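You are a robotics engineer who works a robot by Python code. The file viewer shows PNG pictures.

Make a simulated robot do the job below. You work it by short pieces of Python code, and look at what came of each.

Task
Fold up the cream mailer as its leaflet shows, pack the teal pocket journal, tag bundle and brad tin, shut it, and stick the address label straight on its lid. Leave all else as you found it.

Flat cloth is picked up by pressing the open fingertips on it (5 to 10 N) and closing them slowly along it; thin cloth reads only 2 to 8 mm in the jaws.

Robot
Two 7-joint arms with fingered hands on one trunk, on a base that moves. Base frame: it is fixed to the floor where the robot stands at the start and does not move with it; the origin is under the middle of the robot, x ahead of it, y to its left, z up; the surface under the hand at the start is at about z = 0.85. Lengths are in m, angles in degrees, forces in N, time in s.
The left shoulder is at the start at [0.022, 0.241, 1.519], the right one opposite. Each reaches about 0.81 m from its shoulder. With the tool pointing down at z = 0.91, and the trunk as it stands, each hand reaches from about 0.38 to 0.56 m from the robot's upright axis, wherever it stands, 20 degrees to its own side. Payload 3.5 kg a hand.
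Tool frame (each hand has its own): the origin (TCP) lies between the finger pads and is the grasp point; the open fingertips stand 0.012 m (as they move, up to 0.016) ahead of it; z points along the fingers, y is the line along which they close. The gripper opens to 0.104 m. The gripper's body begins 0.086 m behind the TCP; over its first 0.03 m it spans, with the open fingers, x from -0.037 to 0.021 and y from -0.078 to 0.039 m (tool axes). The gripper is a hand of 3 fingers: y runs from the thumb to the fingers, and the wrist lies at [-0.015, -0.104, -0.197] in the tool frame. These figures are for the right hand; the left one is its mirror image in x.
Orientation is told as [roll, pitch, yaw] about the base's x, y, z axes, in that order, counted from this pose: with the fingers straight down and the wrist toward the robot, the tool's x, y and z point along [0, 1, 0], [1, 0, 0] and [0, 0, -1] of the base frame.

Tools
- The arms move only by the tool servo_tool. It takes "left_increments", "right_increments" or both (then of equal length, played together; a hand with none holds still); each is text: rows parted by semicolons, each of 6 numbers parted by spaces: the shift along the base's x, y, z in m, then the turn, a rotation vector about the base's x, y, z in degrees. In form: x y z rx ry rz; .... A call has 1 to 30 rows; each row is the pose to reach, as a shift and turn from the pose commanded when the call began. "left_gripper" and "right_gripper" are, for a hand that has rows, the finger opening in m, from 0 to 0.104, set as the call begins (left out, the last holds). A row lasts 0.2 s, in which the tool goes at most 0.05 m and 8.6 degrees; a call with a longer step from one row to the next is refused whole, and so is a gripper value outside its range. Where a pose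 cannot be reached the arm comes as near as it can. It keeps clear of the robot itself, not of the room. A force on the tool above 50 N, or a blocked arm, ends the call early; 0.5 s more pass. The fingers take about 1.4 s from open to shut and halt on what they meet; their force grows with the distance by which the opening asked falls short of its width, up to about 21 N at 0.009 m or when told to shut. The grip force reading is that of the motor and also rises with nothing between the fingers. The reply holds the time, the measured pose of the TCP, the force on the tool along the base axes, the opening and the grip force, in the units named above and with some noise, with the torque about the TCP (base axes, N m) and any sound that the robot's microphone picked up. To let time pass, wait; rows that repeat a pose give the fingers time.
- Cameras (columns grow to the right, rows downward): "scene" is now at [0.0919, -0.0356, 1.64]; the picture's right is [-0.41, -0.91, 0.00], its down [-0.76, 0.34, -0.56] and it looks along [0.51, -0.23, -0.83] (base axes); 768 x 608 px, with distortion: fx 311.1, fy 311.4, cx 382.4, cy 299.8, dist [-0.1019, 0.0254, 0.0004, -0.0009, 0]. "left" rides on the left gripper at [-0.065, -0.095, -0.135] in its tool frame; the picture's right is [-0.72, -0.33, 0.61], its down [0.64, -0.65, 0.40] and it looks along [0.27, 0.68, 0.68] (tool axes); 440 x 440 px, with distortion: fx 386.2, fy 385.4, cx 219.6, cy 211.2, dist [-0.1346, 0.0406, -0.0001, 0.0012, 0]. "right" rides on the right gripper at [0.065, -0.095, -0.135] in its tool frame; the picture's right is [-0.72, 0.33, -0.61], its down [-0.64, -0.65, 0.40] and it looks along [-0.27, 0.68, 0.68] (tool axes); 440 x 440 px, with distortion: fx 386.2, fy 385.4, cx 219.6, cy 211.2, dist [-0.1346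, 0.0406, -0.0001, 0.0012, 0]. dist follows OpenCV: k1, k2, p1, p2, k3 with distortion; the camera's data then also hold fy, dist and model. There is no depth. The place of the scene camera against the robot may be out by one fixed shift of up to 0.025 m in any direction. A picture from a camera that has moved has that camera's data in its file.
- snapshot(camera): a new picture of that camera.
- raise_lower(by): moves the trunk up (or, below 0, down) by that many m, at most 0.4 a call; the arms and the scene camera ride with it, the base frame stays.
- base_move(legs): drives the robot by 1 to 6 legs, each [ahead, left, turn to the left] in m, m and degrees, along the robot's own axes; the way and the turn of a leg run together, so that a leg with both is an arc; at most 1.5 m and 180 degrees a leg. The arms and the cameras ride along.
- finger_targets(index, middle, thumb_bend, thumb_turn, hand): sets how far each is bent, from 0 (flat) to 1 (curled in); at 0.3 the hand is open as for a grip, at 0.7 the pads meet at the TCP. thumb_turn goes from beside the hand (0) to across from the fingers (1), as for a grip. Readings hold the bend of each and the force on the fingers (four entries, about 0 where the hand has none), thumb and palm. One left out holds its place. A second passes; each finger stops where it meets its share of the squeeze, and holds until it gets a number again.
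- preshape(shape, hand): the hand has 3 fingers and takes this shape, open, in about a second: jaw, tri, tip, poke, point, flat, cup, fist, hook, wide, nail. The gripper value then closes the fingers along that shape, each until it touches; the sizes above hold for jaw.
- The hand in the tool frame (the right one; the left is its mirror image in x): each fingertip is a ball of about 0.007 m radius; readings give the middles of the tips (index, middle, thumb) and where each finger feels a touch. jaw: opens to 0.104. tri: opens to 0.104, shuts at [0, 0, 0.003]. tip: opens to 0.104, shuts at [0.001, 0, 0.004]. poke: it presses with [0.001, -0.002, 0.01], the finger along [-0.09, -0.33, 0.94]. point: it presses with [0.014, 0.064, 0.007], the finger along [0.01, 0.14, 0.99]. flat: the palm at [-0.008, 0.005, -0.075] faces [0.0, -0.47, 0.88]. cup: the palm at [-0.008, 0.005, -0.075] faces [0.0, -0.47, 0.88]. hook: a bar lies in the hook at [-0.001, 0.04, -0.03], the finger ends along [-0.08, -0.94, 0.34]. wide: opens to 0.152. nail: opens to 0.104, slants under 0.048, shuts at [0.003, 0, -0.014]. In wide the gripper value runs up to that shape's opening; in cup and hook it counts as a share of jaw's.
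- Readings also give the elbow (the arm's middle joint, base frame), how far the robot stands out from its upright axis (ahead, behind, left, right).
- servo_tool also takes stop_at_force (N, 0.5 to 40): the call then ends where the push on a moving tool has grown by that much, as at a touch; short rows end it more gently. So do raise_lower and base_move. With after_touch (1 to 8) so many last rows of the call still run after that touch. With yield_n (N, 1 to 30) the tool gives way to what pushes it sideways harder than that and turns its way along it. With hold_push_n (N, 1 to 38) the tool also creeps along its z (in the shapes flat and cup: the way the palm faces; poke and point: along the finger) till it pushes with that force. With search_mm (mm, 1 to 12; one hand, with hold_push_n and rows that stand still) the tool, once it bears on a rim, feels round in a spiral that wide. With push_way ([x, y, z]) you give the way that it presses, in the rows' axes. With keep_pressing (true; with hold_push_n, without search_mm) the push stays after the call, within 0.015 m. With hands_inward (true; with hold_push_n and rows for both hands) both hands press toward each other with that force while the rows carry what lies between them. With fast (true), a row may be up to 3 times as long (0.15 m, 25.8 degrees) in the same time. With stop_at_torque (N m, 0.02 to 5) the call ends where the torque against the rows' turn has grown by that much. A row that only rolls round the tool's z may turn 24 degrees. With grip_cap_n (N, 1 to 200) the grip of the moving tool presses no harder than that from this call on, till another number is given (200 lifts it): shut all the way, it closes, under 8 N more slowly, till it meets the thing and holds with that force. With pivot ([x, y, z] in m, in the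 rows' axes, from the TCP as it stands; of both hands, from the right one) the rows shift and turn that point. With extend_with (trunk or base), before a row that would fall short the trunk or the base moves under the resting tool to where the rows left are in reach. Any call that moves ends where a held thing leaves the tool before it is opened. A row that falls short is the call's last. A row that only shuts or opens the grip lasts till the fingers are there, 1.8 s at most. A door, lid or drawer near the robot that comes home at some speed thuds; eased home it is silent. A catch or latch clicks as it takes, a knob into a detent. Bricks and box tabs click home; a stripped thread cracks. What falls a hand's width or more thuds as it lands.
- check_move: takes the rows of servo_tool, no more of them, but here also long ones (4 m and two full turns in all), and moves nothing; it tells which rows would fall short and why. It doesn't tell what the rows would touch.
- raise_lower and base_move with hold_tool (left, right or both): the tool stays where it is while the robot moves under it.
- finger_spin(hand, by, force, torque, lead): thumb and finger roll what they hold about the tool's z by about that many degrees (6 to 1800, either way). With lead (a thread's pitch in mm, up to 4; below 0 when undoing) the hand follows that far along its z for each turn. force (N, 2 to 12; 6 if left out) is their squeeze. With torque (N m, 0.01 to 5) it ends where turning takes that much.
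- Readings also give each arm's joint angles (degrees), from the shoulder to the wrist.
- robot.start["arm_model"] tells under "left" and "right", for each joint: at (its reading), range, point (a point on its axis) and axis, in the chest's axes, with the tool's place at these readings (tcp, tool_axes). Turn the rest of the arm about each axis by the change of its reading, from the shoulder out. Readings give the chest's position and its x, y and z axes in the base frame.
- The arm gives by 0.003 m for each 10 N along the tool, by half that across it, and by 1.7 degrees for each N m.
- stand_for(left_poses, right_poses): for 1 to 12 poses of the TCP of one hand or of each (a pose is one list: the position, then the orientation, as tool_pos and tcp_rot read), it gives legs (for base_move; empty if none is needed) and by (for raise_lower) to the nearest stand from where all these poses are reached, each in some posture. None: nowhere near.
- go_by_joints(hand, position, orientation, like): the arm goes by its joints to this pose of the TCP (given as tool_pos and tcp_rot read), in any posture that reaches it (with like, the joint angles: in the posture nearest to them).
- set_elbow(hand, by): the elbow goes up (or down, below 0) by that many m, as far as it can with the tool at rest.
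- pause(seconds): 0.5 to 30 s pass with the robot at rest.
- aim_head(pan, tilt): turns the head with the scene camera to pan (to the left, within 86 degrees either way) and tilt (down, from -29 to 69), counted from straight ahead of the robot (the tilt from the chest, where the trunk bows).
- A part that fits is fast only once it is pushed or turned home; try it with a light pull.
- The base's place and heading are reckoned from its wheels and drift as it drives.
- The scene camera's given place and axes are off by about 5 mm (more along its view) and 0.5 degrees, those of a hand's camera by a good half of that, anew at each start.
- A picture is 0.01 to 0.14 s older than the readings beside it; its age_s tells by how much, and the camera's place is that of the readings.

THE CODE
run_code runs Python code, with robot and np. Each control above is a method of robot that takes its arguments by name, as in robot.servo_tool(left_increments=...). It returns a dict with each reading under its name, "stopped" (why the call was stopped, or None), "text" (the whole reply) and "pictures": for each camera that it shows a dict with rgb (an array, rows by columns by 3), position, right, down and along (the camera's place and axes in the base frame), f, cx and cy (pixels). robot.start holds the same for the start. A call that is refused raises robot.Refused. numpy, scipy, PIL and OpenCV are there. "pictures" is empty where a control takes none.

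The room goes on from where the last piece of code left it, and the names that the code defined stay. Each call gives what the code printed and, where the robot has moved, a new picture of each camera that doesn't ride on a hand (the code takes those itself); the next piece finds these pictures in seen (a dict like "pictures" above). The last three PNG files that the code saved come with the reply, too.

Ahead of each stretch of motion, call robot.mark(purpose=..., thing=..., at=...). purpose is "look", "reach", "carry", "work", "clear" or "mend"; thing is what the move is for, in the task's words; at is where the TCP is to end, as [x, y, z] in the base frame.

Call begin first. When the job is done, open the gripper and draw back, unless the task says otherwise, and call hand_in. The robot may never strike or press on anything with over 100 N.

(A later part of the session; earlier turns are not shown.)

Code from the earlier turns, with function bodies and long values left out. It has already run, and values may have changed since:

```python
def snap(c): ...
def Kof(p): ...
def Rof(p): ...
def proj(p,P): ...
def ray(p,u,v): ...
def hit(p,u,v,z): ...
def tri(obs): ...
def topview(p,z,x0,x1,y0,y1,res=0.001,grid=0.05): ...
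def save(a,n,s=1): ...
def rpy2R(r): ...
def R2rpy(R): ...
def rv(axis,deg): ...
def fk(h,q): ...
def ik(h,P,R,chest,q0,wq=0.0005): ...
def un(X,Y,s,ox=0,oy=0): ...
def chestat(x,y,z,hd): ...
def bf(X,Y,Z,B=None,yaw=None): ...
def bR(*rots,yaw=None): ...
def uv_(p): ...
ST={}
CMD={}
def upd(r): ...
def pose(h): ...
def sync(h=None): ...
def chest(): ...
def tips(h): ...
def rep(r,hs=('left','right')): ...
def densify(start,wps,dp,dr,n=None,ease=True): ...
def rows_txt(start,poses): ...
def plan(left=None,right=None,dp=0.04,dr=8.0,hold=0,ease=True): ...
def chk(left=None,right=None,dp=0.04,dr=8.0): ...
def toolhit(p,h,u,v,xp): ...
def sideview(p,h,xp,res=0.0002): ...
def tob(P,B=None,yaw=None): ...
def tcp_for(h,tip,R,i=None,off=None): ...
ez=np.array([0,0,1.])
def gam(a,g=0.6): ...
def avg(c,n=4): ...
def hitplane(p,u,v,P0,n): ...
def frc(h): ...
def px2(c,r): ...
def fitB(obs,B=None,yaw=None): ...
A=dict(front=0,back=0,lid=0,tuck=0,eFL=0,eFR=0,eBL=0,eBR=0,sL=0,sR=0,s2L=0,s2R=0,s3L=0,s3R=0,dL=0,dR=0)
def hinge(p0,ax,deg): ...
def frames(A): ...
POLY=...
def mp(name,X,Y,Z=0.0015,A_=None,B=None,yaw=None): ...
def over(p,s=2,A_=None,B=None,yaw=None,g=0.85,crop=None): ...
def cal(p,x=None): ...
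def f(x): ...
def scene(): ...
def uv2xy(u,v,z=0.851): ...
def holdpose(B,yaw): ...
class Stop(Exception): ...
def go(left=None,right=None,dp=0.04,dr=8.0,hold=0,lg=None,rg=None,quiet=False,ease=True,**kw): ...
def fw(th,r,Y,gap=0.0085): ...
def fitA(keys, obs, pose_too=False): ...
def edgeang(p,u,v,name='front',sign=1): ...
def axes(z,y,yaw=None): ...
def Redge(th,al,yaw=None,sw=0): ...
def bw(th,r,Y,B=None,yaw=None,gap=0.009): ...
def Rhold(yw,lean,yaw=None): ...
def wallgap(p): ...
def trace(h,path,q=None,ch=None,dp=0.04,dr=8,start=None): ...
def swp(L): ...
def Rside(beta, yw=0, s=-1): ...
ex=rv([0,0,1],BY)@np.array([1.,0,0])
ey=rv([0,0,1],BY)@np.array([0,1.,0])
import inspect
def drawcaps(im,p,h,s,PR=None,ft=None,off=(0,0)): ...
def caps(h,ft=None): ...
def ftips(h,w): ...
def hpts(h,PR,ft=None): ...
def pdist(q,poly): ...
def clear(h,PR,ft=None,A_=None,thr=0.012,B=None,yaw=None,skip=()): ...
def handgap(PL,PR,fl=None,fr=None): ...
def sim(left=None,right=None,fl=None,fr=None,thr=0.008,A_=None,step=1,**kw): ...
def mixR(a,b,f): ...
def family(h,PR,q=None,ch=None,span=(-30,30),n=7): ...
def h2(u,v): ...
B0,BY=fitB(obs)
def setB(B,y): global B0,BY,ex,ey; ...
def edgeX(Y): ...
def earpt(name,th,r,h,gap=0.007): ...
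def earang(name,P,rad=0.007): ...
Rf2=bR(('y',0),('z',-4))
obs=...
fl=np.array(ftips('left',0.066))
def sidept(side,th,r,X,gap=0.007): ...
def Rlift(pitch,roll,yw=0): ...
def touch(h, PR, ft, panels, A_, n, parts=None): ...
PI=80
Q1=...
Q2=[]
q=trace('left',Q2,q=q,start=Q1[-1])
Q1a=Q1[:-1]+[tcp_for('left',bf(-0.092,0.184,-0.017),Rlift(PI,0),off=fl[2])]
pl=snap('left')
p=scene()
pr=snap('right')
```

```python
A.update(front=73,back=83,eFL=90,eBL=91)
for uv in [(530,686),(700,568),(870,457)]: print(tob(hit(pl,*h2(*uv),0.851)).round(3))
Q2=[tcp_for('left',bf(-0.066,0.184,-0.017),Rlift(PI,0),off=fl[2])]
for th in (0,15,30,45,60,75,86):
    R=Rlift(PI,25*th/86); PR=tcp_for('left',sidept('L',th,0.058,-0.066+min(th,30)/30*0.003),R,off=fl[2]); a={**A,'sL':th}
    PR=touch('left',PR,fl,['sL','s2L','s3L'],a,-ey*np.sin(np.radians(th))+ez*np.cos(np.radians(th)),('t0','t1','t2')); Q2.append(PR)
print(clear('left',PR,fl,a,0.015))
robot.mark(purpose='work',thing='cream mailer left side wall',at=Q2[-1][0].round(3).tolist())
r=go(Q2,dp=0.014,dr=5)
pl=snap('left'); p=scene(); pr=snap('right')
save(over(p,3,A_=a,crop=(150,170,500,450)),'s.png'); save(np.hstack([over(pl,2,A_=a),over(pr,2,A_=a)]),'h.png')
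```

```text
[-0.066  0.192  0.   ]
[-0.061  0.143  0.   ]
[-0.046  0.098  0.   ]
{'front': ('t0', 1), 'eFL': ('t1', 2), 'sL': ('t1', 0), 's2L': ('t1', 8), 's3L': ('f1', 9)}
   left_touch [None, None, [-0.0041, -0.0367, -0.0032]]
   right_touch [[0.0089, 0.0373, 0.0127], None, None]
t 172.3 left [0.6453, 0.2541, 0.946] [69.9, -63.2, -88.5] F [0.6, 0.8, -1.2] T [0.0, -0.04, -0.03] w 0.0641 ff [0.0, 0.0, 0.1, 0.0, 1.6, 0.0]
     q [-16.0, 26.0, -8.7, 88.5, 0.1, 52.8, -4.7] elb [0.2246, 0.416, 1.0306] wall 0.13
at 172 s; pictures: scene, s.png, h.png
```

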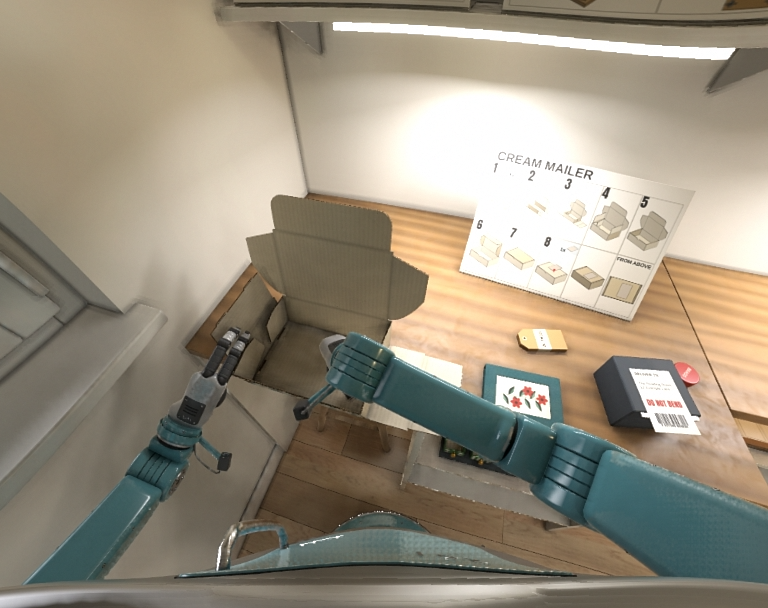

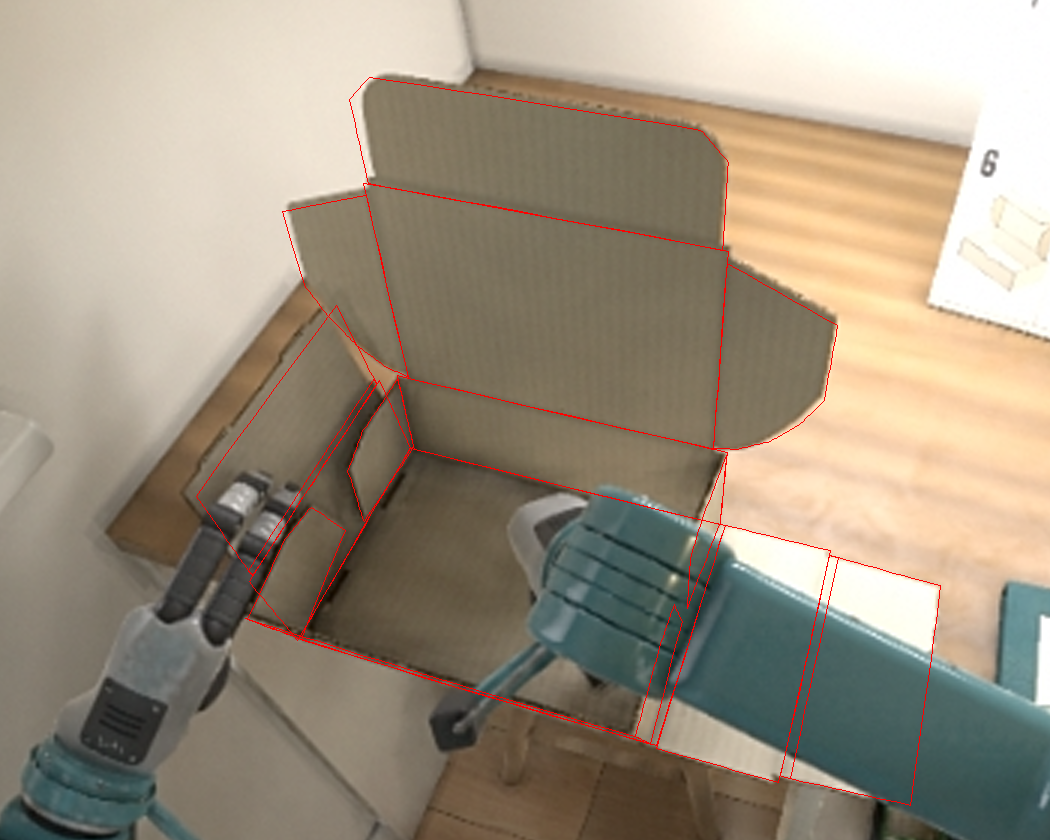

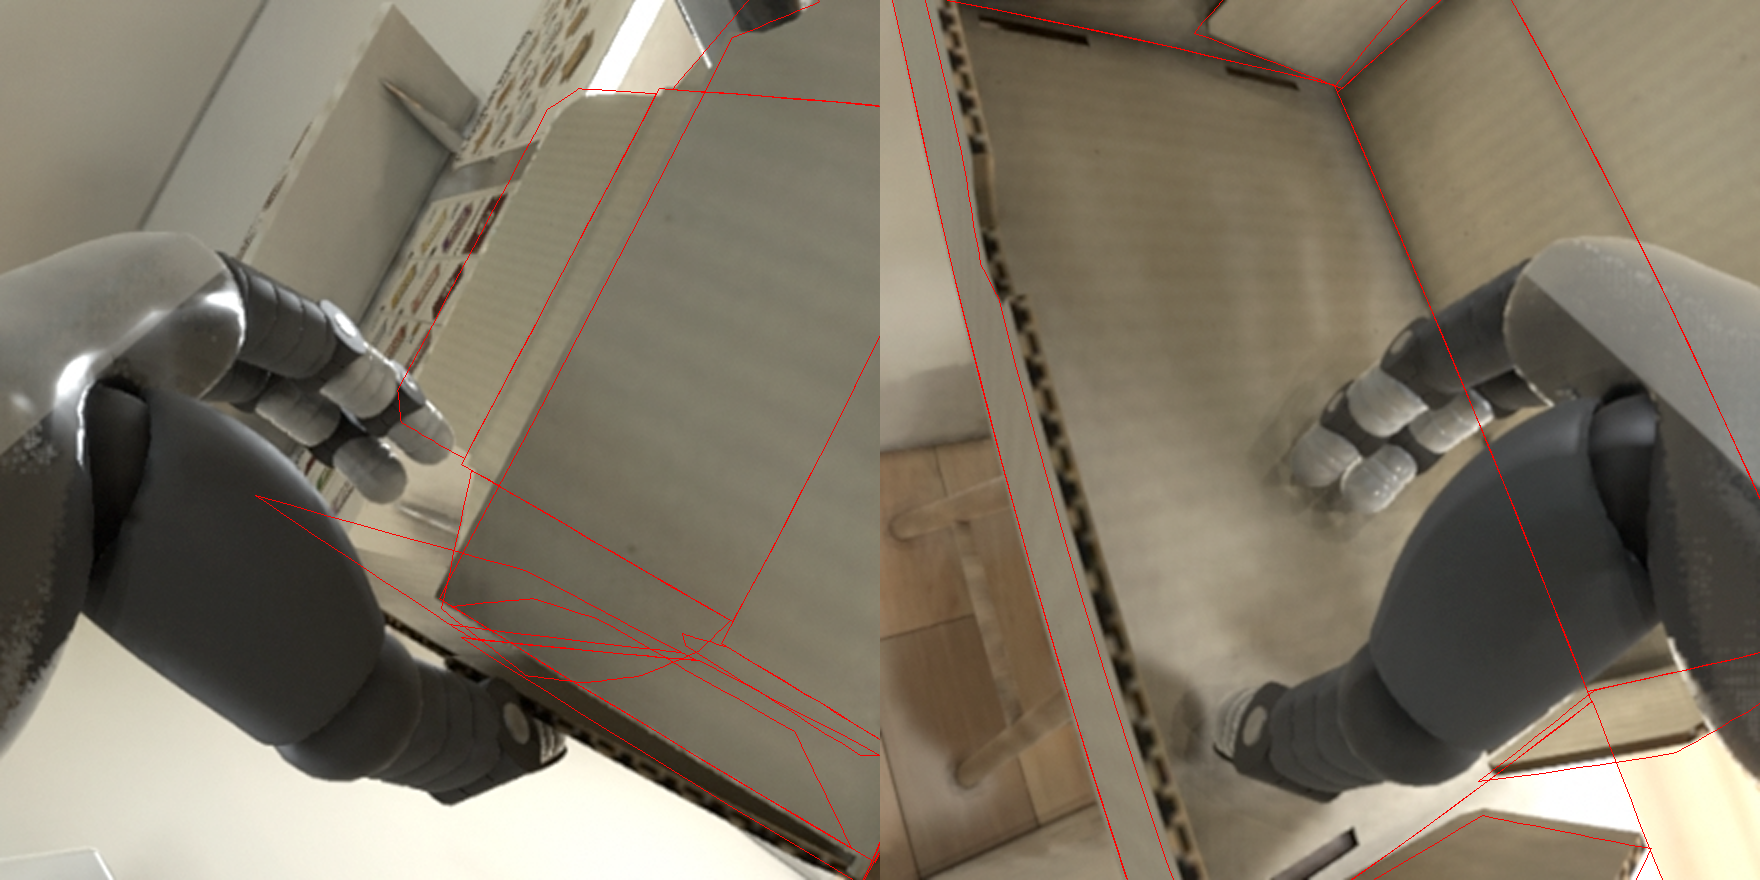

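```python
p0=robot.start['pictures']['scene']
save(gam(p0['rgb'],0.8),'a.png',2); save(gam(p['rgb'],0.8),'b.png',2)
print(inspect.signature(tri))
```

```text
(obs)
at 172 s; pictures: a.png, b.png
```

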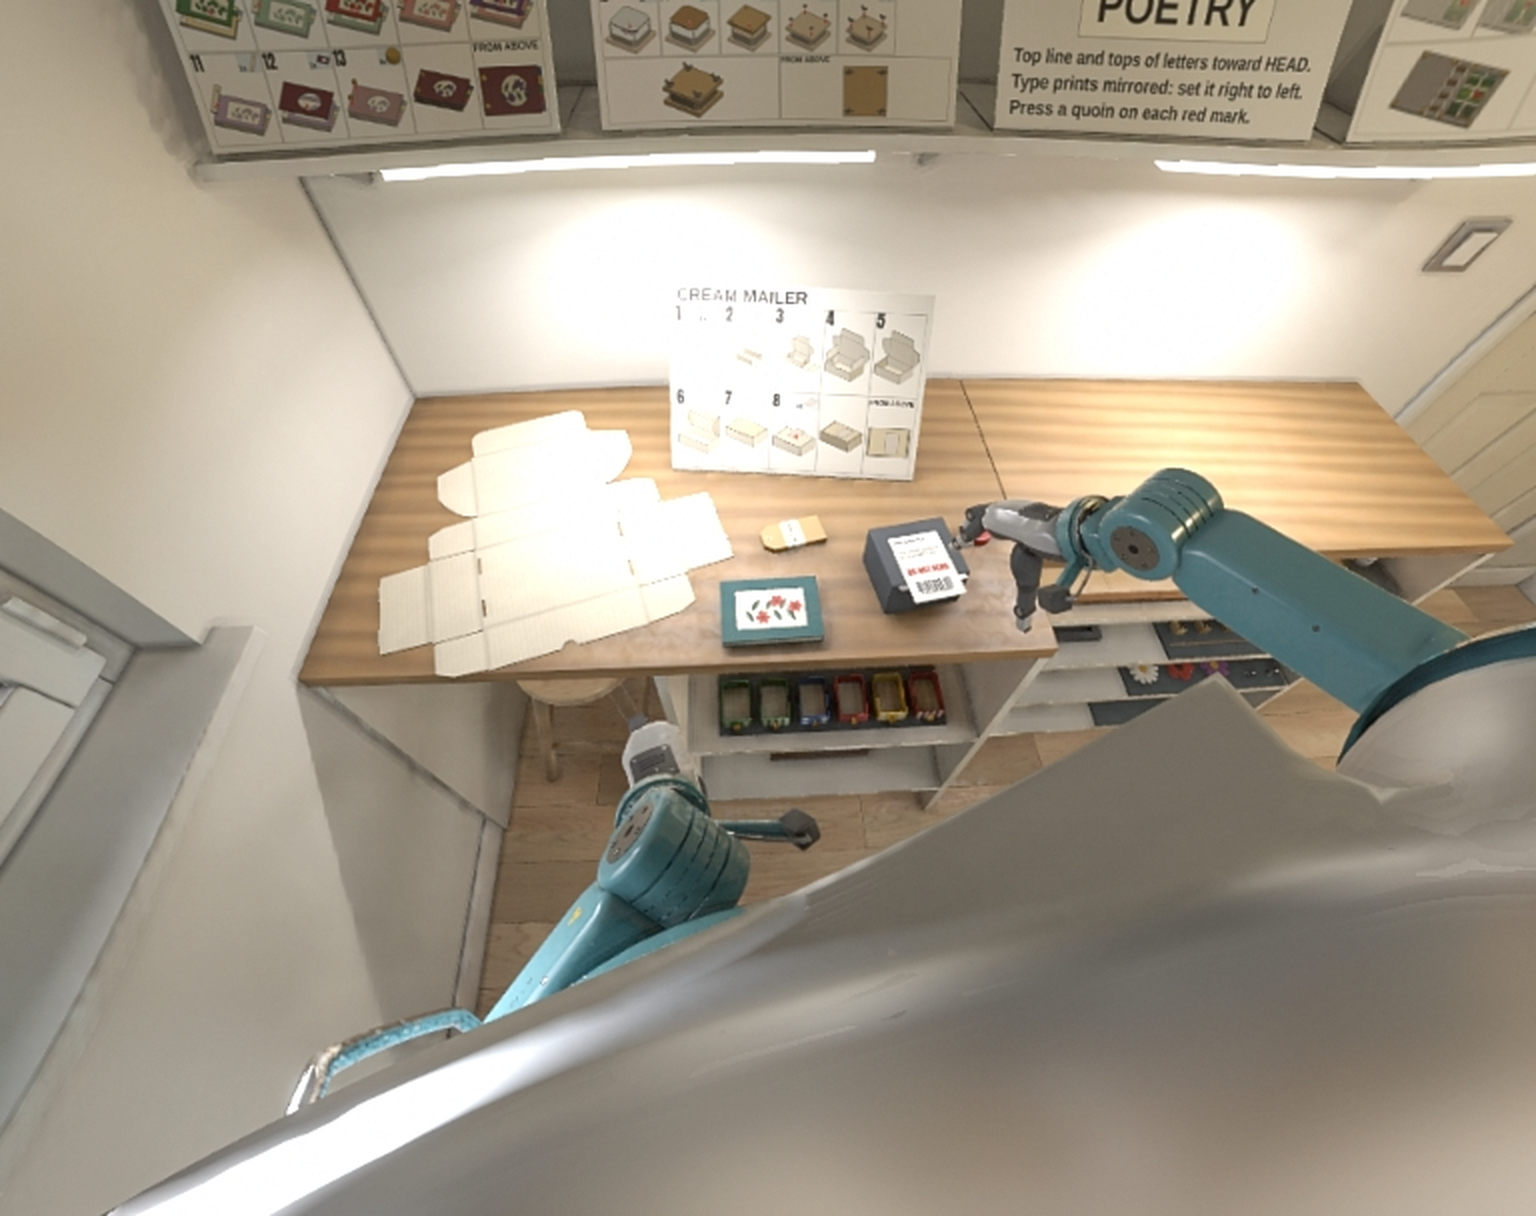

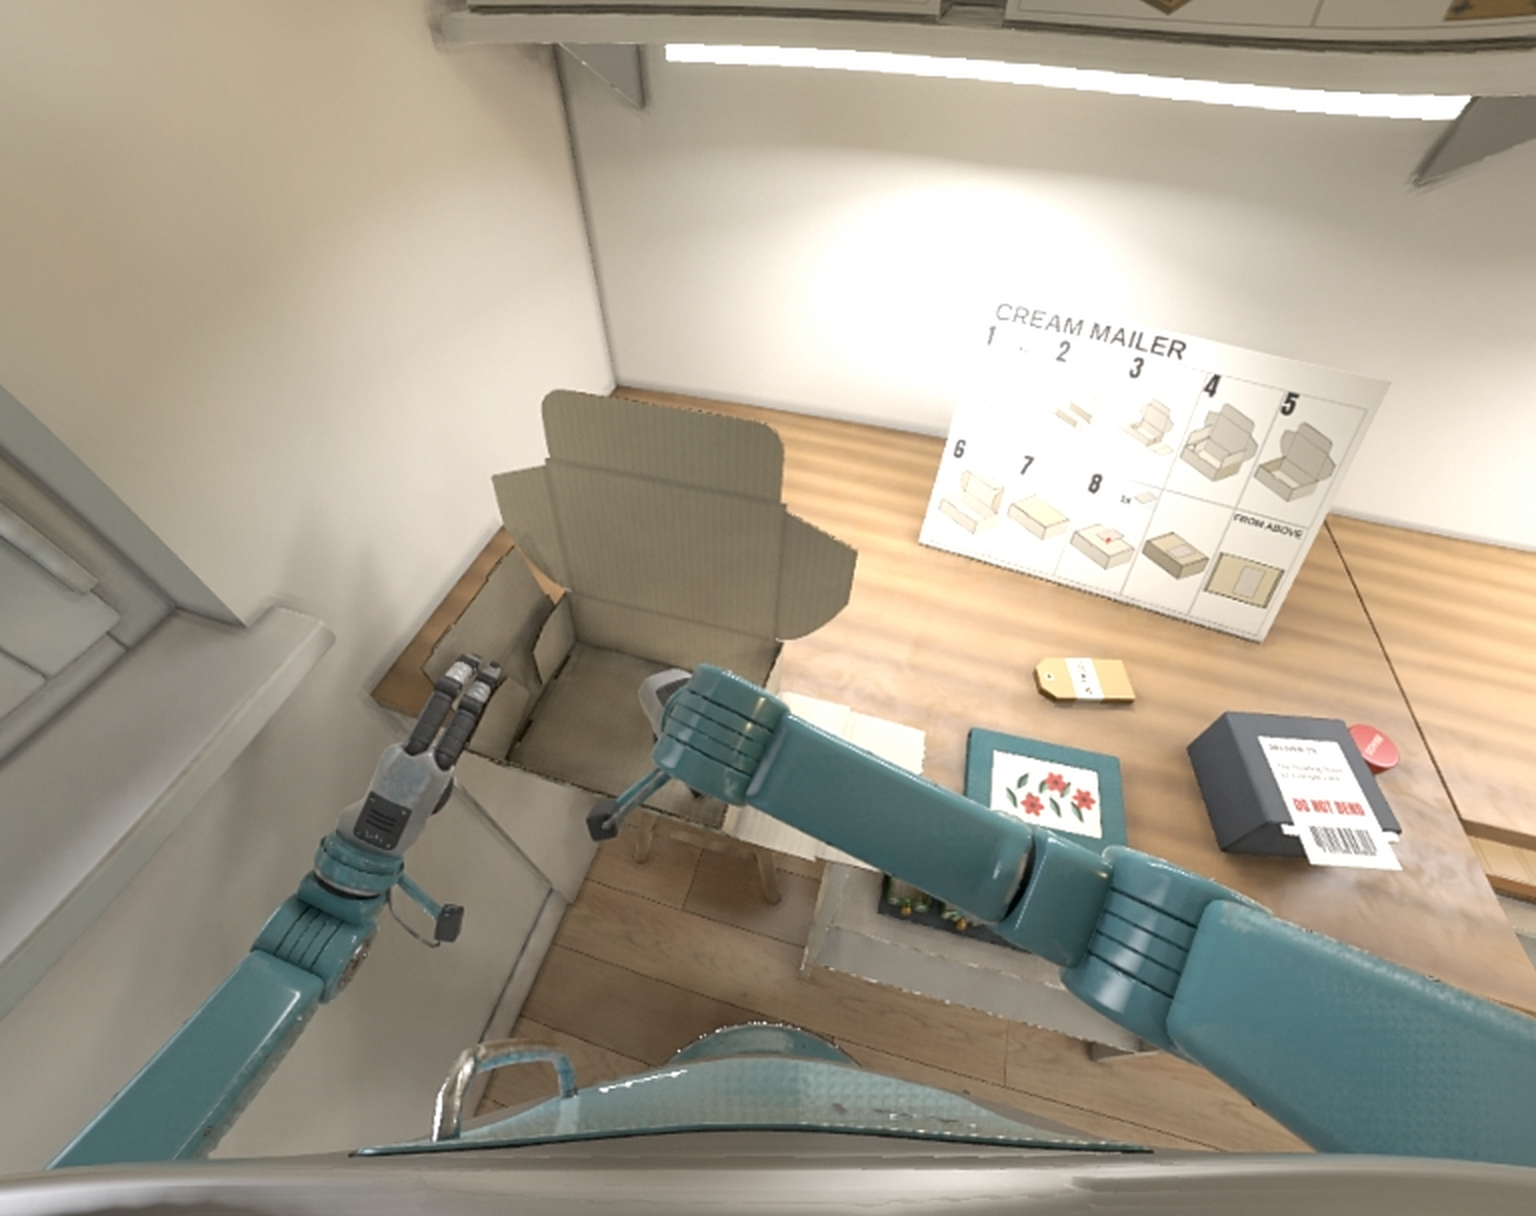

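```python
print('bench corner',uv_(hit(p,185,347,0.851)))
A.update(sL=56)
fl=np.array(ftips('left',0.066))
R=Rlift(PI,23); PR=tcp_for('left',sidept('L',70,0.058,-0.063),R,off=fl[2])
L=[tcp_for('left',sidept('L',70,0.058,-0.063,0.008),Rlift(PI,22),off=fl[2]),tcp_for('left',sidept('L',48,0.060,-0.066,0.008),Rlift(PI,18),off=fl[2]),
   tcp_for('left',bf(-0.108,0.165,0.048),Rlift(78,12),off=fl[2]),tcp_for('left',bf(-0.122,0.11,0.055),Rlift(74,4),off=fl[2]),tcp_for('left',bf(-0.115,0.055,0.057),Rlift(70,0),off=fl[2]),
   tcp_for('left',bf(-0.0875,0.05,0.058),Rlift(70,0),off=fl[2])]
sim(L,fl=fl,dp=0.02,dr=7,thr=0.012)
q=trace('left',L)
RLH=bR(('y',4),('z',-30))
L2=[tcp_for('left',bf(-0.108,0.052,0.072),Rlift(64,0),off=fl[2]),tcp_for('left',bf(-0.10,0.06,0.10),Rlift(42,0,-8),off=fl[2]),(bf(-0.032,0.055,0.105),Rlift(14,0,-20)),(bf(-0.024,0.05,0.075),mixR(Rlift(14,0,-20),RLH,0.6)),(bf(-0.022,0.05,0.022),RLH)]
def Rr(pitch,yw=70,tilt=0,s=1): return bR(('z',s*yw),('y',-pitch),('x',s*tilt))
fr=np.array(ftips('right',0.045))
PRc,RRc=pose('right')
Rpre=Rr(82)
R2=[(PRc+[0,0,0.075],mixR(RRc,Rpre,0.1)),(bf(-0.045,-0.11,0.115),mixR(RRc,Rpre,0.3)),(bf(-0.08,-0.21,0.08),mixR(RRc,Rpre,0.6)),tcp_for('right',bf(-0.115,-0.243,0.005),mixR(RRc,Rpre,0.9),off=fr[1]),tcp_for('right',bf(-0.095,-0.245,-0.017),Rpre,off=fr[1])]
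sv=dict(CMD); CMD['left']=L[-1]; CMD['right']=pose('right')
sim(L2,R2,fl=fl,fr=fr,dp=0.035,dr=7.5,thr=0.012,A_={**A,'front':80})
trace('left',L2,q=q); qr=trace('right',R2); CMD.update(sv)
```

```text
bench corner [0.52  0.651]
0 L[-0.059  0.123  0.095] {'front': ('t0', 2), 'eFL': ('t0', 4), 'sL': ('t2', 7)}  
1 L[-0.059  0.133  0.091] {'front': ('t0', 9), 'eFL': ('t0', 10), 'sL': ('t2', -2), 's2L': ('t2', 9)}  
2 L[-0.061  0.148  0.084] {'sL': ('t2', -3), 's2L': ('t2', 7)}  
3 L[-0.071  0.156  0.081] {'sL': ('t2', 6)}  
4 L[-0.09   0.156  0.085] {'sL': ('t2', 9)}  
5 L[-0.104  0.151  0.089] {}  
6 L[-0.108  0.132  0.091] {}  
7 L[-0.112  0.114  0.094] {}  
8 L[-0.112  0.095  0.096] {}  
9 L[-0.108  0.076  0.096] {'front': ('t2', 11)}  
10 L[-0.104  0.058  0.097] {'front': ('t2', 8)}  
11 L[-0.09   0.052  0.097] {'front': ('t2', -6)}  
12 L[-0.08   0.051  0.097] {'front': ('t2', -9)}  
13 L[-0.076  0.05   0.098] {'front': ('t2', -9)}  
0 [-14.  27.  -9.  85.   2.  55.  -2.] err 0.000 0 elb [0.23 0.42 1.03] wr [0.47 0.38 0.88] wall 0.124 0.119
1 [-12.  27.  -9.  79.   4.  59.   2.] err 0.000 0 elb [0.24 0.42 1.03] wr [0.47 0.4  0.87] wall 0.119 0.109
2 [-22.  29.  -5.  87.   8.  57.   5.] err 0.000 0 elb [0.2  0.43 1.05] wr [0.43 0.41 0.88] wall 0.125 0.115
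3 [-29.  25.  -6.  99.  10.  48.   4.] err 0.000 0 elb [0.16 0.41 1.05] wr [0.39 0.36 0.9 ] wall 0.154 0.143
4 [-31.  19. -10. 106.  10.  39.   1.] err 0.000 0 elb [0.15 0.39 1.05] wr [0.38 0.3  0.92] wall 0.185 0.186
5 [-27.  18. -11. 105.   9.  36.   0.] err 0.000 0 elb [0.16 0.38 1.03] wr [0.4  0.29 0.92] wall 0.186 0.190
0 L[-0.079  0.05   0.1  ] {'front': ('t2', -9)} R[-0.027 -0.052  0.022] {'base': ('f0', 6), 'TABLE': ('f0', 9)}  
1 L[-0.088  0.051  0.106] {'front': ('t2', 0)} R[-0.027 -0.052  0.038] {}  
2 L[-0.09   0.053  0.113] {'front': ('t2', 5)} R[-0.027 -0.052  0.066] {}  
3 L[-0.084  0.054  0.118] {'front': ('t2', 6)} R[-0.029 -0.058  0.094] {}  
4 L[-0.078  0.055  0.124] {'front': ('t2', 10)} R[-0.037 -0.083  0.104] {}  
5 L[-0.073  0.056  0.129] {} R[-0.044 -0.107  0.114] {}  
6 L[-0.064  0.056  0.125] {} R[-0.054 -0.135  0.106] {}  
7 L[-0.056  0.056  0.12 ] {} R[-0.064 -0.163  0.096] {}  
8 L[-0.047  0.055  0.114] {} R[-0.073 -0.191  0.087] {}  
9 L[-0.039  0.055  0.109] {} R[-0.084 -0.215  0.071] {}  
10 L[-0.031  0.054  0.101] {} R[-0.097 -0.231  0.045] {}  
11 L[-0.027  0.052  0.085] {} R[-0.11  -0.247  0.018] {}  
12 L[-0.024  0.05   0.065] {} R[-0.123 -0.262 -0.008] {}  
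13 L[-0.023  0.05   0.041] {} R[-0.115 -0.267 -0.025] {}  
14 L[-0.022  0.05   0.027] {'base': ('f0', 10)} R[-0.106 -0.269 -0.034] {}  
15 L[-0.022  0.05   0.022] {'base': ('f0', 5), 'TABLE': ('f0', 8)} R[-0.102 -0.269 -0.037] {}  
0 [-33.  19.  -9. 115.  10.  25.   0.] err 0.000 0 elb [0.14 0.39 1.05] wr [0.39 0.3  0.95] wall 0.185 0.180
1 [-26.  33.  -7. 132.  18. -16.   7.] err 0.000 0 elb [0.19 0.45 1.06] wr [0.44 0.32 1.06] wall 0.118 0.151
2 [  8.  43. -22. 125.  39. -54.   4.] err 0.000 0 elb [0.34 0.47 1.07] wr [0.55 0.29 1.12] wall 0.066 0.165
3 [ 18.  40. -30. 116.  44. -64.  -2.] err 0.000 0 elb [0.38 0.45 1.07] wr [0.59 0.27 1.12] wall 0.067 0.167
4 [ 22.  36. -36. 105.  45. -65.  -9.] err 0.000 0 elb [0.39 0.43 1.06] wr [0.61 0.26 1.08] wall 0.069 0.150
0 [ 35.   1. -66. 104.  -1. -90.  41.] err 0.000 0 elb [ 0.4  -0.2   1.05] wr [0.5  0.05 1.14] 
1 [ 35.  10. -77. 121. -16. -97.  39.] err 0.000 0 elb [ 0.39 -0.24  1.04] wr [0.43 0.02 1.13] 
2 [  29.   28. -103.  127.  -52.  -94.   42.] err 0.000 0 elb [ 0.34 -0.33  1.04] wr [ 0.31 -0.05  1.04] 
3 [  21.   26. -119.   93.  -82.  -97.   56.] err 0.000 0 elb [ 0.29 -0.32  1.02] wr [ 0.22 -0.1   0.87] 
4 [  22.   24. -120.   79.  -85.  -97.   60.] err 0.000 0 elb [ 0.3  -0.3   1.02] wr [ 0.24 -0.12  0.82]
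at 172 s; pictures: none, as the robot has not moved
```

```python
def Aside(side,s,c,**k): return {**A,'s'+side:s,'s2'+side:c/2,'s3'+side:c/2,**k}
def s3pt(side,s,c,r,X,gap=0.007):
    sy=1 if side=='L' else -1
    return mp('s3'+side,X,sy*(0.2025+r),-gap,A_=Aside(side,s,c))
def Rp(pitch,yw): return bR(('y',-pitch),('z',yw))
fr=np.array(ftips('right',0.058)); FP=('f0','f1','p0','p1')
sched=[(0,0,0.030,-0.0635,76,72),(8,10,0.032,-0.0635,74,72),(20,20,0.035,-0.0635,70,72),(35,26,0.038,-0.06,63,72),(52,28,0.04,-0.04,54,72),(70,30,0.042,-0.02,44,72),(89,32,0.044,-0.005,35,72),(90,60,0.044,0.0,27,73),(90,90,0.046,0.0,20,74),(90,112,0.050,0.0,16,75),(90,130,0.058,0.0,14,75)]
S=[]
for s,c,rr,X,pi,yw in sched:
    R=Rp(pi,yw); a=Aside('R',s,c,front=80); PR=tcp_for('right',s3pt('R',s,c,rr,X),R,off=fr[1]); t_=np.radians(s+c)
    PR=touch('right',PR,fr,['s3R'],a,ey*np.sin(t_)+ez*np.cos(t_),FP); S.append(PR)
    print(s,c,'mid',tob(PR[0]+R@fr[1]).round(3),'th',tob(PR[0]+R@fr[2]).round(3),clear('right',PR,fr,a,0.012),handgap(L2[-1],PR,fl,fr))
Rpre=S[0][1]; P0=S[0][0]-[0,0,0.007]
R2=[(PRc+[0,0,0.075],mixR(RRc,Rpre,0.08)),(bf(-0.045,-0.115,0.118),mixR(RRc,Rpre,0.28)),(bf(-0.095,-0.205,0.085),mixR(RRc,Rpre,0.55)),(P0-ex*0.045+[0,0,0.04],mixR(RRc,Rpre,0.88)),(P0-ex*0.032,Rpre)]
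sv=dict(CMD); CMD['left']=L[-1]; CMD['right']=pose('right')
sim(L2,R2,fl=fl,fr=fr,dp=0.035,dr=7.5,thr=0.012,A_={**A,'front':80})
qr=trace('right',R2); print(); trace('right',S,q=qr,start=R2[-1]); CMD.update(sv)
```

```text
0 0 mid [-0.064 -0.233 -0.032] th [-0.08  -0.247 -0.103] {'s3R': ('p1', 0), 'TABLE': ('f1', 6)} ('f0', 'f0', 257)
8 10 mid [-0.064 -0.239  0.001] th [-0.08  -0.256 -0.069] {'s3R': ('p1', 0), 'TABLE': ('f1', 6)} ('p0', 'f1', 258)
20 20 mid [-0.064 -0.231  0.044] th [-0.082 -0.253 -0.024] {'s3R': ('f0', 0)} ('p0', 'f1', 246)
35 26 mid [-0.06  -0.217  0.076] th [-0.081 -0.246  0.011] {'s3R': ('f0', 0)} ('p0', 'f1', 232)
52 28 mid [-0.04  -0.191  0.103] th [-0.064 -0.229  0.045] {'s3R': ('f0', 0)} ('p0', 'f0', 202)
70 30 mid [-0.02  -0.154  0.122] th [-0.047 -0.201  0.072] {'s3R': ('f0', 0)} ('p0', 'f0', 164)
89 32 mid [-0.005 -0.11   0.127] th [-0.034 -0.164  0.086] {'s3R': ('f0', 0)} ('p0', 'f0', 119)
90 60 mid [-0.    -0.086  0.114] th [-0.03  -0.146  0.081] {'s3R': ('f0', 0)} ('p0', 'f0', 93)
90 90 mid [-0.    -0.071  0.09 ] th [-0.03  -0.134  0.066] {'eFR': ('t2', 9), 'sR': ('t2', 4), 's2R': ('t2', 7), 's3R': ('f0', 0)} ('p0', 'f0', 76)
90 112 mid [ 0.    -0.067  0.069] th [-0.029 -0.132  0.05 ] {'eFR': ('t2', 6), 'sR': ('t2', 1), 's2R': ('t1', 7), 's3R': ('f1', 0)} ('p0', 'f1', 71)
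90 130 mid [-0.    -0.066  0.049] th [-0.029 -0.132  0.032] {'eFR': ('t0', 5), 'sR': ('t0', 0), 's2R': ('t0', 0), 's3R': ('f1', 0)} ('p0', 'p0', 66)
0 L[-0.079  0.05   0.1  ] {'front': ('t2', -9)} R[-0.027 -0.052  0.022] {'base': ('f1', 6), 'TABLE': ('f1', 9)}  
1 L[-0.088  0.051  0.106] {'front': ('t2', 0)} R[-0.027 -0.052  0.038] {}  
2 L[-0.09   0.053  0.113] {'front': ('t2', 5)} R[-0.027 -0.052  0.065] {}  
3 L[-0.084  0.054  0.118] {'front': ('t2', 6)} R[-0.029 -0.058  0.094] {}  
4 L[-0.078  0.055  0.124] {'front': ('t2', 10)} R[-0.037 -0.085  0.106] {'eFR': ('t2', 11)}  
5 L[-0.073  0.056  0.129] {} R[-0.044 -0.113  0.117] {}  
6 L[-0.064  0.056  0.125] {} R[-0.059 -0.141  0.108] {}  
7 L[-0.056  0.056  0.12 ] {} R[-0.075 -0.17   0.098] {}  
8 L[-0.047  0.055  0.114] {} R[-0.091 -0.198  0.088] {}  
9 L[-0.039  0.055  0.109] {} R[-0.101 -0.212  0.062] {}  
10 L[-0.031  0.054  0.101] {} R[-0.108 -0.222  0.03 ] {}  
11 L[-0.027  0.052  0.085] {} R[-0.115 -0.232 -0.001] {}  
12 L[-0.024  0.05   0.065] {} R[-0.123 -0.241 -0.032] {}  
13 L[-0.023  0.05   0.041] {} R[-0.116 -0.241 -0.055] {}  
14 L[-0.022  0.05   0.027] {'base': ('f0', 10)} R[-0.111 -0.241 -0.068] {}  
15 L[-0.022  0.05   0.022] {'base': ('f0', 5), 'TABLE': ('f0', 8)} R[-0.11  -0.241 -0.073] {}  
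0 [ 33.   5. -62. 107.   3. -84.  43.] err 0.000 0 elb [ 0.39 -0.21  1.04] wr [0.51 0.02 1.13] 
1 [ 23.  24. -62. 129.  -4. -68.  45.] err 0.000 0 elb [ 0.33 -0.31  1.03] wr [ 0.44 -0.07  1.12] 
2 [-18.  40. -40. 129. -38. -12.  58.] err 0.000 0 elb [ 0.15 -0.37  1.06] wr [ 0.34 -0.18  1.01] 
3 [-19.  16. -19.  71. -28.  67.  28.] err 0.000 0 elb [ 0.14 -0.26  1.02] wr [ 0.31 -0.23  0.8 ] 
4 [ 10.   5. -21.  12. -29. 104.  15.] err 0.001 0 elb [ 0.29 -0.22  1.  ] wr [ 0.34 -0.24  0.73] 

0 [ 13.   6. -20.  11. -30. 102.  18.] err 0.001 0 elb [ 0.3  -0.23  1.  ] wr [ 0.37 -0.25  0.73] 
1 [ -6.  14. -18.  53. -28.  82.  29.] err 0.000 0 elb [ 0.21 -0.26  1.  ] wr [ 0.37 -0.26  0.77] 
2 [-15.  19. -17.  78. -30.  66.  36.] err 0.000 0 elb [ 0.16 -0.28  1.02] wr [ 0.37 -0.26  0.83] 
3 [-20.  25. -19.  96. -33.  48.  44.] err 0.000 0 elb [ 0.14 -0.31  1.03] wr [ 0.37 -0.25  0.89] 
4 [-15.  35. -27. 111. -39.  26.  57.] err 0.000 0 elb [ 0.16 -0.35  1.05] wr [ 0.4  -0.23  0.96] 
5 [  -8.   32.  -28.  120. -101.   22.  121.] err 0.000 0 elb [ 0.19 -0.34  1.03] wr [ 0.43 -0.2   1.02] 
6 [  -2.   17.  -25.  121. -131.   43.  145.] err 0.000 0 elb [ 0.22 -0.28  1.  ] wr [ 0.47 -0.16  1.06] 
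7 [   4.   12.  -27.  119. -141.   54.  152.] err 0.000 0 elb [ 0.25 -0.25  1.  ] wr [ 0.49 -0.13  1.08] 
8 [   8.    8.  -30.  114. -147.   61.  155.] err 0.000 0 elb [ 0.28 -0.23  1.  ] wr [ 0.51 -0.11  1.08] 
9 [  10.    7.  -32.  110. -149.   63.  155.] err 0.000 0 elb [ 0.29 -0.23  1.  ] wr [ 0.52 -0.1   1.08] 
10 [  10.    7.  -32.  107. -150.   62.  154.] err 0.000 0 elb [ 0.29 -0.22  1.  ] wr [ 0.53 -0.09  1.06]
at 172 s; pictures: none, as the robot has not moved
```

```python
def mkS(pis,yws,show=True):
    base=[(0,0,0.030,-0.0635),(8,10,0.032,-0.0635),(20,20,0.035,-0.0635),(35,26,0.038,-0.06),(52,28,0.04,-0.04),(70,30,0.042,-0.02),(89,32,0.044,-0.003),(90,60,0.044,0.004),(90,90,0.046,0.006),(90,112,0.050,0.006),(90,130,0.058,0.006)]
    S=[]
    for (s,c,rr,X),pi,yw in zip(base,pis,yws):
        R=Rp(pi,yw); a=Aside('R',s,c,front=80); PR=tcp_for('right',s3pt('R',s,c,rr,X),R,off=fr[1]); t_=np.radians(s+c)
        PR=touch('right',PR,fr,['s3R'],a,ey*np.sin(t_)+ez*np.cos(t_),FP); S.append(PR)
        if show: print(s,c,'mid',tob(PR[0]+R@fr[1]).round(3),'th',tob(PR[0]+R@fr[2]).round(3),clear('right',PR,fr,a,0.012))
    return S
def mkR2(S):
    Rpre=S[0][1]; P0=S[0][0]-[0,0,0.007]
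    return [(PRc+[0,0,0.078],mixR(RRc,Rpre,0.08)),(bf(-0.045,-0.115,0.12),mixR(RRc,Rpre,0.28)),(bf(-0.095,-0.205,0.085),mixR(RRc,Rpre,0.55)),(P0-ex*0.042+[0,0,0.04],mixR(RRc,Rpre,0.88)),(P0-ex*0.03,Rpre)]
for yws in ([55,55,55,52,48,48,56,66,73,75,75],[52,52,50,46,42,44,52,64,72,75,75]):
    S=mkS([70,69,66,60,51,42,33,26,20,16,14],yws)
    R2=mkR2(S)
    qr=trace('right',R2,start=pose('right'),dp=0.03); print(); trace('right',S,q=qr,start=R2[-1],dp=0.012,dr=4)
print([ (k,v) for k,v in ST.items() if 'stand' in k or 'out' in k])
```

```text
0 0 mid [-0.064 -0.233 -0.034] th [-0.087 -0.247 -0.102] {'s3R': ('p1', 0), 'TABLE': ('f1', 6)}
8 10 mid [-0.063 -0.24  -0.002] th [-0.088 -0.256 -0.069] {'s3R': ('p1', 0), 'TABLE': ('f1', 6)}
20 20 mid [-0.064 -0.234  0.041] th [-0.09  -0.252 -0.025] {'s3R': ('f0', 0)}
35 26 mid [-0.06  -0.221  0.073] th [-0.092 -0.244  0.011] {'s3R': ('f0', 0)}
52 28 mid [-0.04  -0.197  0.102] th [-0.079 -0.224  0.046] {'s3R': ('f0', 0)}
70 30 mid [-0.02  -0.16   0.123] th [-0.065 -0.194  0.075] {'s3R': ('f0', 0)}
89 32 mid [-0.003 -0.113  0.129] th [-0.047 -0.158  0.09 ] {'s3R': ('f0', 0)}
90 60 mid [ 0.004 -0.087  0.115] th [-0.033 -0.143  0.083] {'s3R': ('f0', 0)}
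90 90 mid [ 0.006 -0.071  0.09 ] th [-0.025 -0.134  0.066] {'eFR': ('t2', 8), 'sR': ('t2', 3), 's2R': ('t2', 6), 's3R': ('f0', 0)}
90 112 mid [ 0.006 -0.067  0.069] th [-0.023 -0.132  0.05 ] {'eFR': ('t2', 6), 'sR': ('t2', 1), 's2R': ('t1', 7), 's3R': ('f1', 0)}
90 130 mid [ 0.006 -0.066  0.049] th [-0.023 -0.132  0.032] {'eFR': ('t2', 6), 'sR': ('t0', 0), 's2R': ('t0', 0), 's3R': ('f1', 0)}
0 [ 33.   4. -62. 107.   2. -86.  43.] err 0.000 0 elb [ 0.39 -0.21  1.04] wr [0.51 0.03 1.14] 
1 [ 24.  21. -64. 129.  -9. -76.  47.] err 0.000 0 elb [ 0.34 -0.29  1.03] wr [ 0.43 -0.05  1.13] 
2 [ -3.  45. -63. 132. -56. -40.  77.] err 0.000 0 elb [ 0.2  -0.39  1.07] wr [ 0.32 -0.14  1.03] 
3 [   4.   37.  -83.   81. -126.  -66.  150.] err 0.000 0 elb [ 0.22 -0.36  1.04] wr [ 0.27 -0.19  0.82] 
4 [   8.   22.  -86.   48. -133.  -85.  165.] err 0.000 0 elb [ 0.25 -0.29  1.01] wr [ 0.29 -0.2   0.75] 

0 [  11.   24.  -85.   50. -132.  -82.  166.] err 0.000 0 elb [ 0.26 -0.3   1.01] wr [ 0.32 -0.21  0.75] 
1 [  10.   33.  -85.   68. -131.  -75.  160.] err 0.000 0 elb [ 0.25 -0.34  1.03] wr [ 0.31 -0.22  0.79] 
2 [   9.   42.  -83.   88. -127.  -65.  152.] err 0.000 0 elb [ 0.24 -0.38  1.06] wr [ 0.31 -0.21  0.85] 
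3 [   6.   47.  -79.  104. -116.  -54.  137.] err 0.000 0 elb [ 0.23 -0.4   1.07] wr [ 0.31 -0.19  0.9 ] 
4 [  4.  47. -72. 119. -90. -43. 111.] err 0.000 0 elb [ 0.23 -0.4   1.07] wr [ 0.33 -0.16  0.97] 
5 [ 14.  43. -73. 128. -54. -45.  81.] err 0.000 0 elb [ 0.27 -0.39  1.06] wr [ 0.37 -0.13  1.03] 
6 [ 33.  40. -79. 127. -23. -46.  65.] err 0.000 0 elb [ 0.34 -0.38  1.08] wr [ 0.43 -0.12  1.07] 
7 [ 48.  39. -85. 121.  -1. -39.  57.] err 0.000 0 elb [ 0.4  -0.38  1.12] wr [ 0.48 -0.12  1.09] 
8 [ 58.  35. -93. 114.  13. -33.  50.] err 0.000 0 elb [ 0.43 -0.37  1.14] wr [ 0.52 -0.11  1.08] 
9 [ 62.  32. -97. 109.  19. -32.  47.] err 0.000 0 elb [ 0.45 -0.36  1.15] wr [ 0.53 -0.1   1.08] 
10 [ 62.  30. -99. 106.  19. -32.  47.] err 0.000 0 elb [ 0.45 -0.35  1.15] wr [ 0.53 -0.09  1.06] 
0 0 mid [-0.064 -0.233 -0.033] th [-0.088 -0.246 -0.101] {'s3R': ('p1', 0), 'TABLE': ('f1', 6)}
8 10 mid [-0.063 -0.24  -0.001] th [-0.089 -0.255 -0.069] {'s3R': ('p1', 0), 'TABLE': ('f1', 6)}
20 20 mid [-0.063 -0.235  0.04 ] th [-0.092 -0.251 -0.026] {'s3R': ('f0', 0)}
35 26 mid [-0.06  -0.222  0.073] th [-0.094 -0.241  0.01 ] {'s3R': ('f0', 0)}
52 28 mid [-0.04  -0.198  0.102] th [-0.082 -0.221  0.046] {'s3R': ('f0', 0)}
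70 30 mid [-0.02  -0.161  0.123] th [-0.067 -0.191  0.075] {'s3R': ('f0', 0)}
89 32 mid [-0.003 -0.114  0.129] th [-0.05  -0.156  0.09 ] {'s3R': ('f0', 0)}
90 60 mid [ 0.004 -0.087  0.115] th [-0.035 -0.141  0.083] {'sR': ('t2', 12), 's2R': ('t2', 12), 's3R': ('f0', 0)}
90 90 mid [ 0.006 -0.071  0.09 ] th [-0.026 -0.133  0.066] {'eFR': ('t2', 8), 'sR': ('t2', 3), 's2R': ('t2', 6), 's3R': ('f0', 0)}
90 112 mid [ 0.006 -0.067  0.069] th [-0.023 -0.132  0.05 ] {'eFR': ('t2', 6), 'sR': ('t2', 1), 's2R': ('t1', 7), 's3R': ('f1', 0)}
90 130 mid [ 0.006 -0.066  0.049] th [-0.023 -0.132  0.032] {'eFR': ('t2', 6), 'sR': ('t0', 0), 's2R': ('t0', 0), 's3R': ('f1', 0)}
0 [ 33.   4. -62. 107.   2. -86.  44.] err 0.000 0 elb [ 0.39 -0.21  1.04] wr [0.51 0.03 1.14] 
1 [ 24.  21. -65. 129. -10. -77.  47.] err 0.000 0 elb [ 0.34 -0.29  1.03] wr [ 0.43 -0.05  1.13] 
2 [ -2.  45. -66. 132. -58. -43.  78.] err 0.000 0 elb [ 0.21 -0.39  1.06] wr [ 0.32 -0.14  1.03] 
3 [   4.   36.  -84.   81. -123.  -68.  146.] err 0.000 0 elb [ 0.22 -0.35  1.04] wr [ 0.27 -0.18  0.82] 
4 [   7.   22.  -87.   49. -130.  -86.  162.] err 0.000 0 elb [ 0.25 -0.28  1.01] wr [ 0.28 -0.19  0.75] 

0 [  10.   24.  -86.   51. -129.  -83.  163.] err 0.000 0 elb [ 0.26 -0.3   1.01] wr [ 0.31 -0.2   0.75] 
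1 [  10.   33.  -85.   69. -128.  -76.  157.] err 0.000 0 elb [ 0.25 -0.34  1.03] wr [ 0.31 -0.2   0.79] 
2 [   8.   40.  -83.   88. -122.  -67.  146.] err 0.000 0 elb [ 0.24 -0.37  1.05] wr [ 0.3  -0.19  0.84] 
3 [   4.   44.  -79.  105. -111.  -58.  130.] err 0.000 0 elb [ 0.22 -0.39  1.06] wr [ 0.3  -0.17  0.9 ] 
4 [  3.  43. -73. 119. -87. -50. 105.] err 0.000 0 elb [ 0.22 -0.39  1.06] wr [ 0.32 -0.14  0.97] 
5 [ 12.  41. -73. 128. -56. -49.  80.] err 0.000 0 elb [ 0.26 -0.38  1.05] wr [ 0.36 -0.12  1.03] 
6 [ 29.  37. -76. 128. -25. -51.  64.] err 0.000 0 elb [ 0.33 -0.37  1.07] wr [ 0.42 -0.1   1.07] 
7 [ 44.  37. -82. 122.  -2. -42.  55.] err 0.000 0 elb [ 0.39 -0.37  1.1 ] wr [ 0.47 -0.11  1.09] 
8 [ 55.  35. -90. 114.  13. -35.  48.] err 0.000 0 elb [ 0.42 -0.37  1.13] wr [ 0.51 -0.11  1.08] 
9 [ 60.  32. -95. 109.  20. -33.  44.] err 0.000 0 elb [ 0.44 -0.36  1.14] wr [ 0.53 -0.1   1.08] 
10 [ 59.  31. -96. 106.  21. -33.  43.] err 0.000 0 elb [ 0.44 -0.35  1.14] wr [ 0.53 -0.09  1.06] 
[('stands out', [0.467, 0.24, 0.434, 0.306]), ("left joints allow a turn about the tool's z of", [90.0, -80.0]), ("right joints allow a turn about the tool's z of", [30.0, -120.0])]
at 172 s; pictures: none, as the robot has not moved
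```

```python
S=mkS([66,66,64,59,51,42,33,26,20,16,14],[52,52,50,47,45,47,54,65,73,75,75]); R2=mkR2(S)
qr=trace('right',R2,start=pose('right'),dp=0.03)
sync('right'); chk(right=R2+S)
robot.mark(purpose='work',thing='cream mailer front wall',at=L[-1][0].round(3).tolist())
r=go(L,dp=0.025,dr=7)
pl=snap('left'); p=scene(); pr=snap('right')
a={**A,'front':91,'sL':56}
save(over(p,3,A_=a,crop=(150,170,500,450)),'s.png'); save(np.hstack([over(pl,2,A_=a),over(pr,2,A_=a)]),'h.png')
```

```text
0 0 mid [-0.064 -0.233 -0.036] th [-0.091 -0.25  -0.102] {'s3R': ('p1', 0), 'TABLE': ('f1', 6)}
8 10 mid [-0.064 -0.241 -0.003] th [-0.091 -0.258 -0.07 ] {'s3R': ('p1', 0), 'TABLE': ('f1', 6)}
20 20 mid [-0.063 -0.235  0.04 ] th [-0.093 -0.253 -0.025] {'s3R': ('f0', 0)}
35 26 mid [-0.06  -0.222  0.073] th [-0.094 -0.243  0.011] {'s3R': ('f0', 0)}
52 28 mid [-0.04  -0.197  0.102] th [-0.081 -0.223  0.046] {'s3R': ('f0', 0)}
70 30 mid [-0.02  -0.16   0.123] th [-0.065 -0.193  0.075] {'s3R': ('f0', 0)}
89 32 mid [-0.003 -0.114  0.129] th [-0.048 -0.157  0.09 ] {'s3R': ('f0', 0)}
90 60 mid [ 0.004 -0.087  0.115] th [-0.034 -0.142  0.083] {'s3R': ('f0', 0)}
90 90 mid [ 0.006 -0.071  0.09 ] th [-0.025 -0.134  0.066] {'eFR': ('t2', 8), 'sR': ('t2', 3), 's2R': ('t2', 6), 's3R': ('f0', 0)}
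90 112 mid [ 0.006 -0.067  0.069] th [-0.023 -0.132  0.05 ] {'eFR': ('t2', 6), 'sR': ('t2', 1), 's2R': ('t1', 7), 's3R': ('f1', 0)}
90 130 mid [ 0.006 -0.066  0.049] th [-0.023 -0.132  0.032] {'eFR': ('t2', 6), 'sR': ('t0', 0), 's2R': ('t0', 0), 's3R': ('f1', 0)}
0 [ 33.   4. -62. 107.   2. -86.  43.] err 0.000 0 elb [ 0.39 -0.21  1.04] wr [0.51 0.03 1.14] 
1 [ 24.  20. -64. 129.  -8. -78.  47.] err 0.000 0 elb [ 0.34 -0.29  1.03] wr [ 0.43 -0.05  1.13] 
2 [ -1.  45. -66. 133. -52. -45.  74.] err 0.000 0 elb [ 0.21 -0.39  1.06] wr [ 0.32 -0.14  1.04] 
3 [   3.   38.  -83.   85. -121.  -63.  144.] err 0.000 0 elb [ 0.22 -0.36  1.04] wr [ 0.27 -0.18  0.83] 
4 [   7.   26.  -86.   57. -129.  -79.  159.] err 0.000 0 elb [ 0.24 -0.3   1.01] wr [ 0.28 -0.19  0.76] 
every row is in reach
right fingertips at the last pose, as now bent (base frame): [[0.622, 0.064, 0.889], [0.636, 0.057, 0.891], [0.59, 0.002, 0.877]]
   left_touch [None, None, [-0.0004, -0.0394, 0.0088]]
   right_touch [[0.0099, 0.0369, 0.0133], None, None]
t 175.5 left [0.6038, 0.1966, 0.9488] [0.3, -70.0, -21.0] F [-1.3, 0.7, 0.6] T [0.02, 0.05, 0.0] w 0.0668 ff [0.1, 0.0, 0.1, 0.0, 1.2, 0.0]
     q [-26.8, 17.1, -11.1, 104.9, 9.2, 35.3, -0.2] elb [0.1636, 0.3739, 1.0351] wall 0.19
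at 176 s; pictures: scene, s.png, h.png
```

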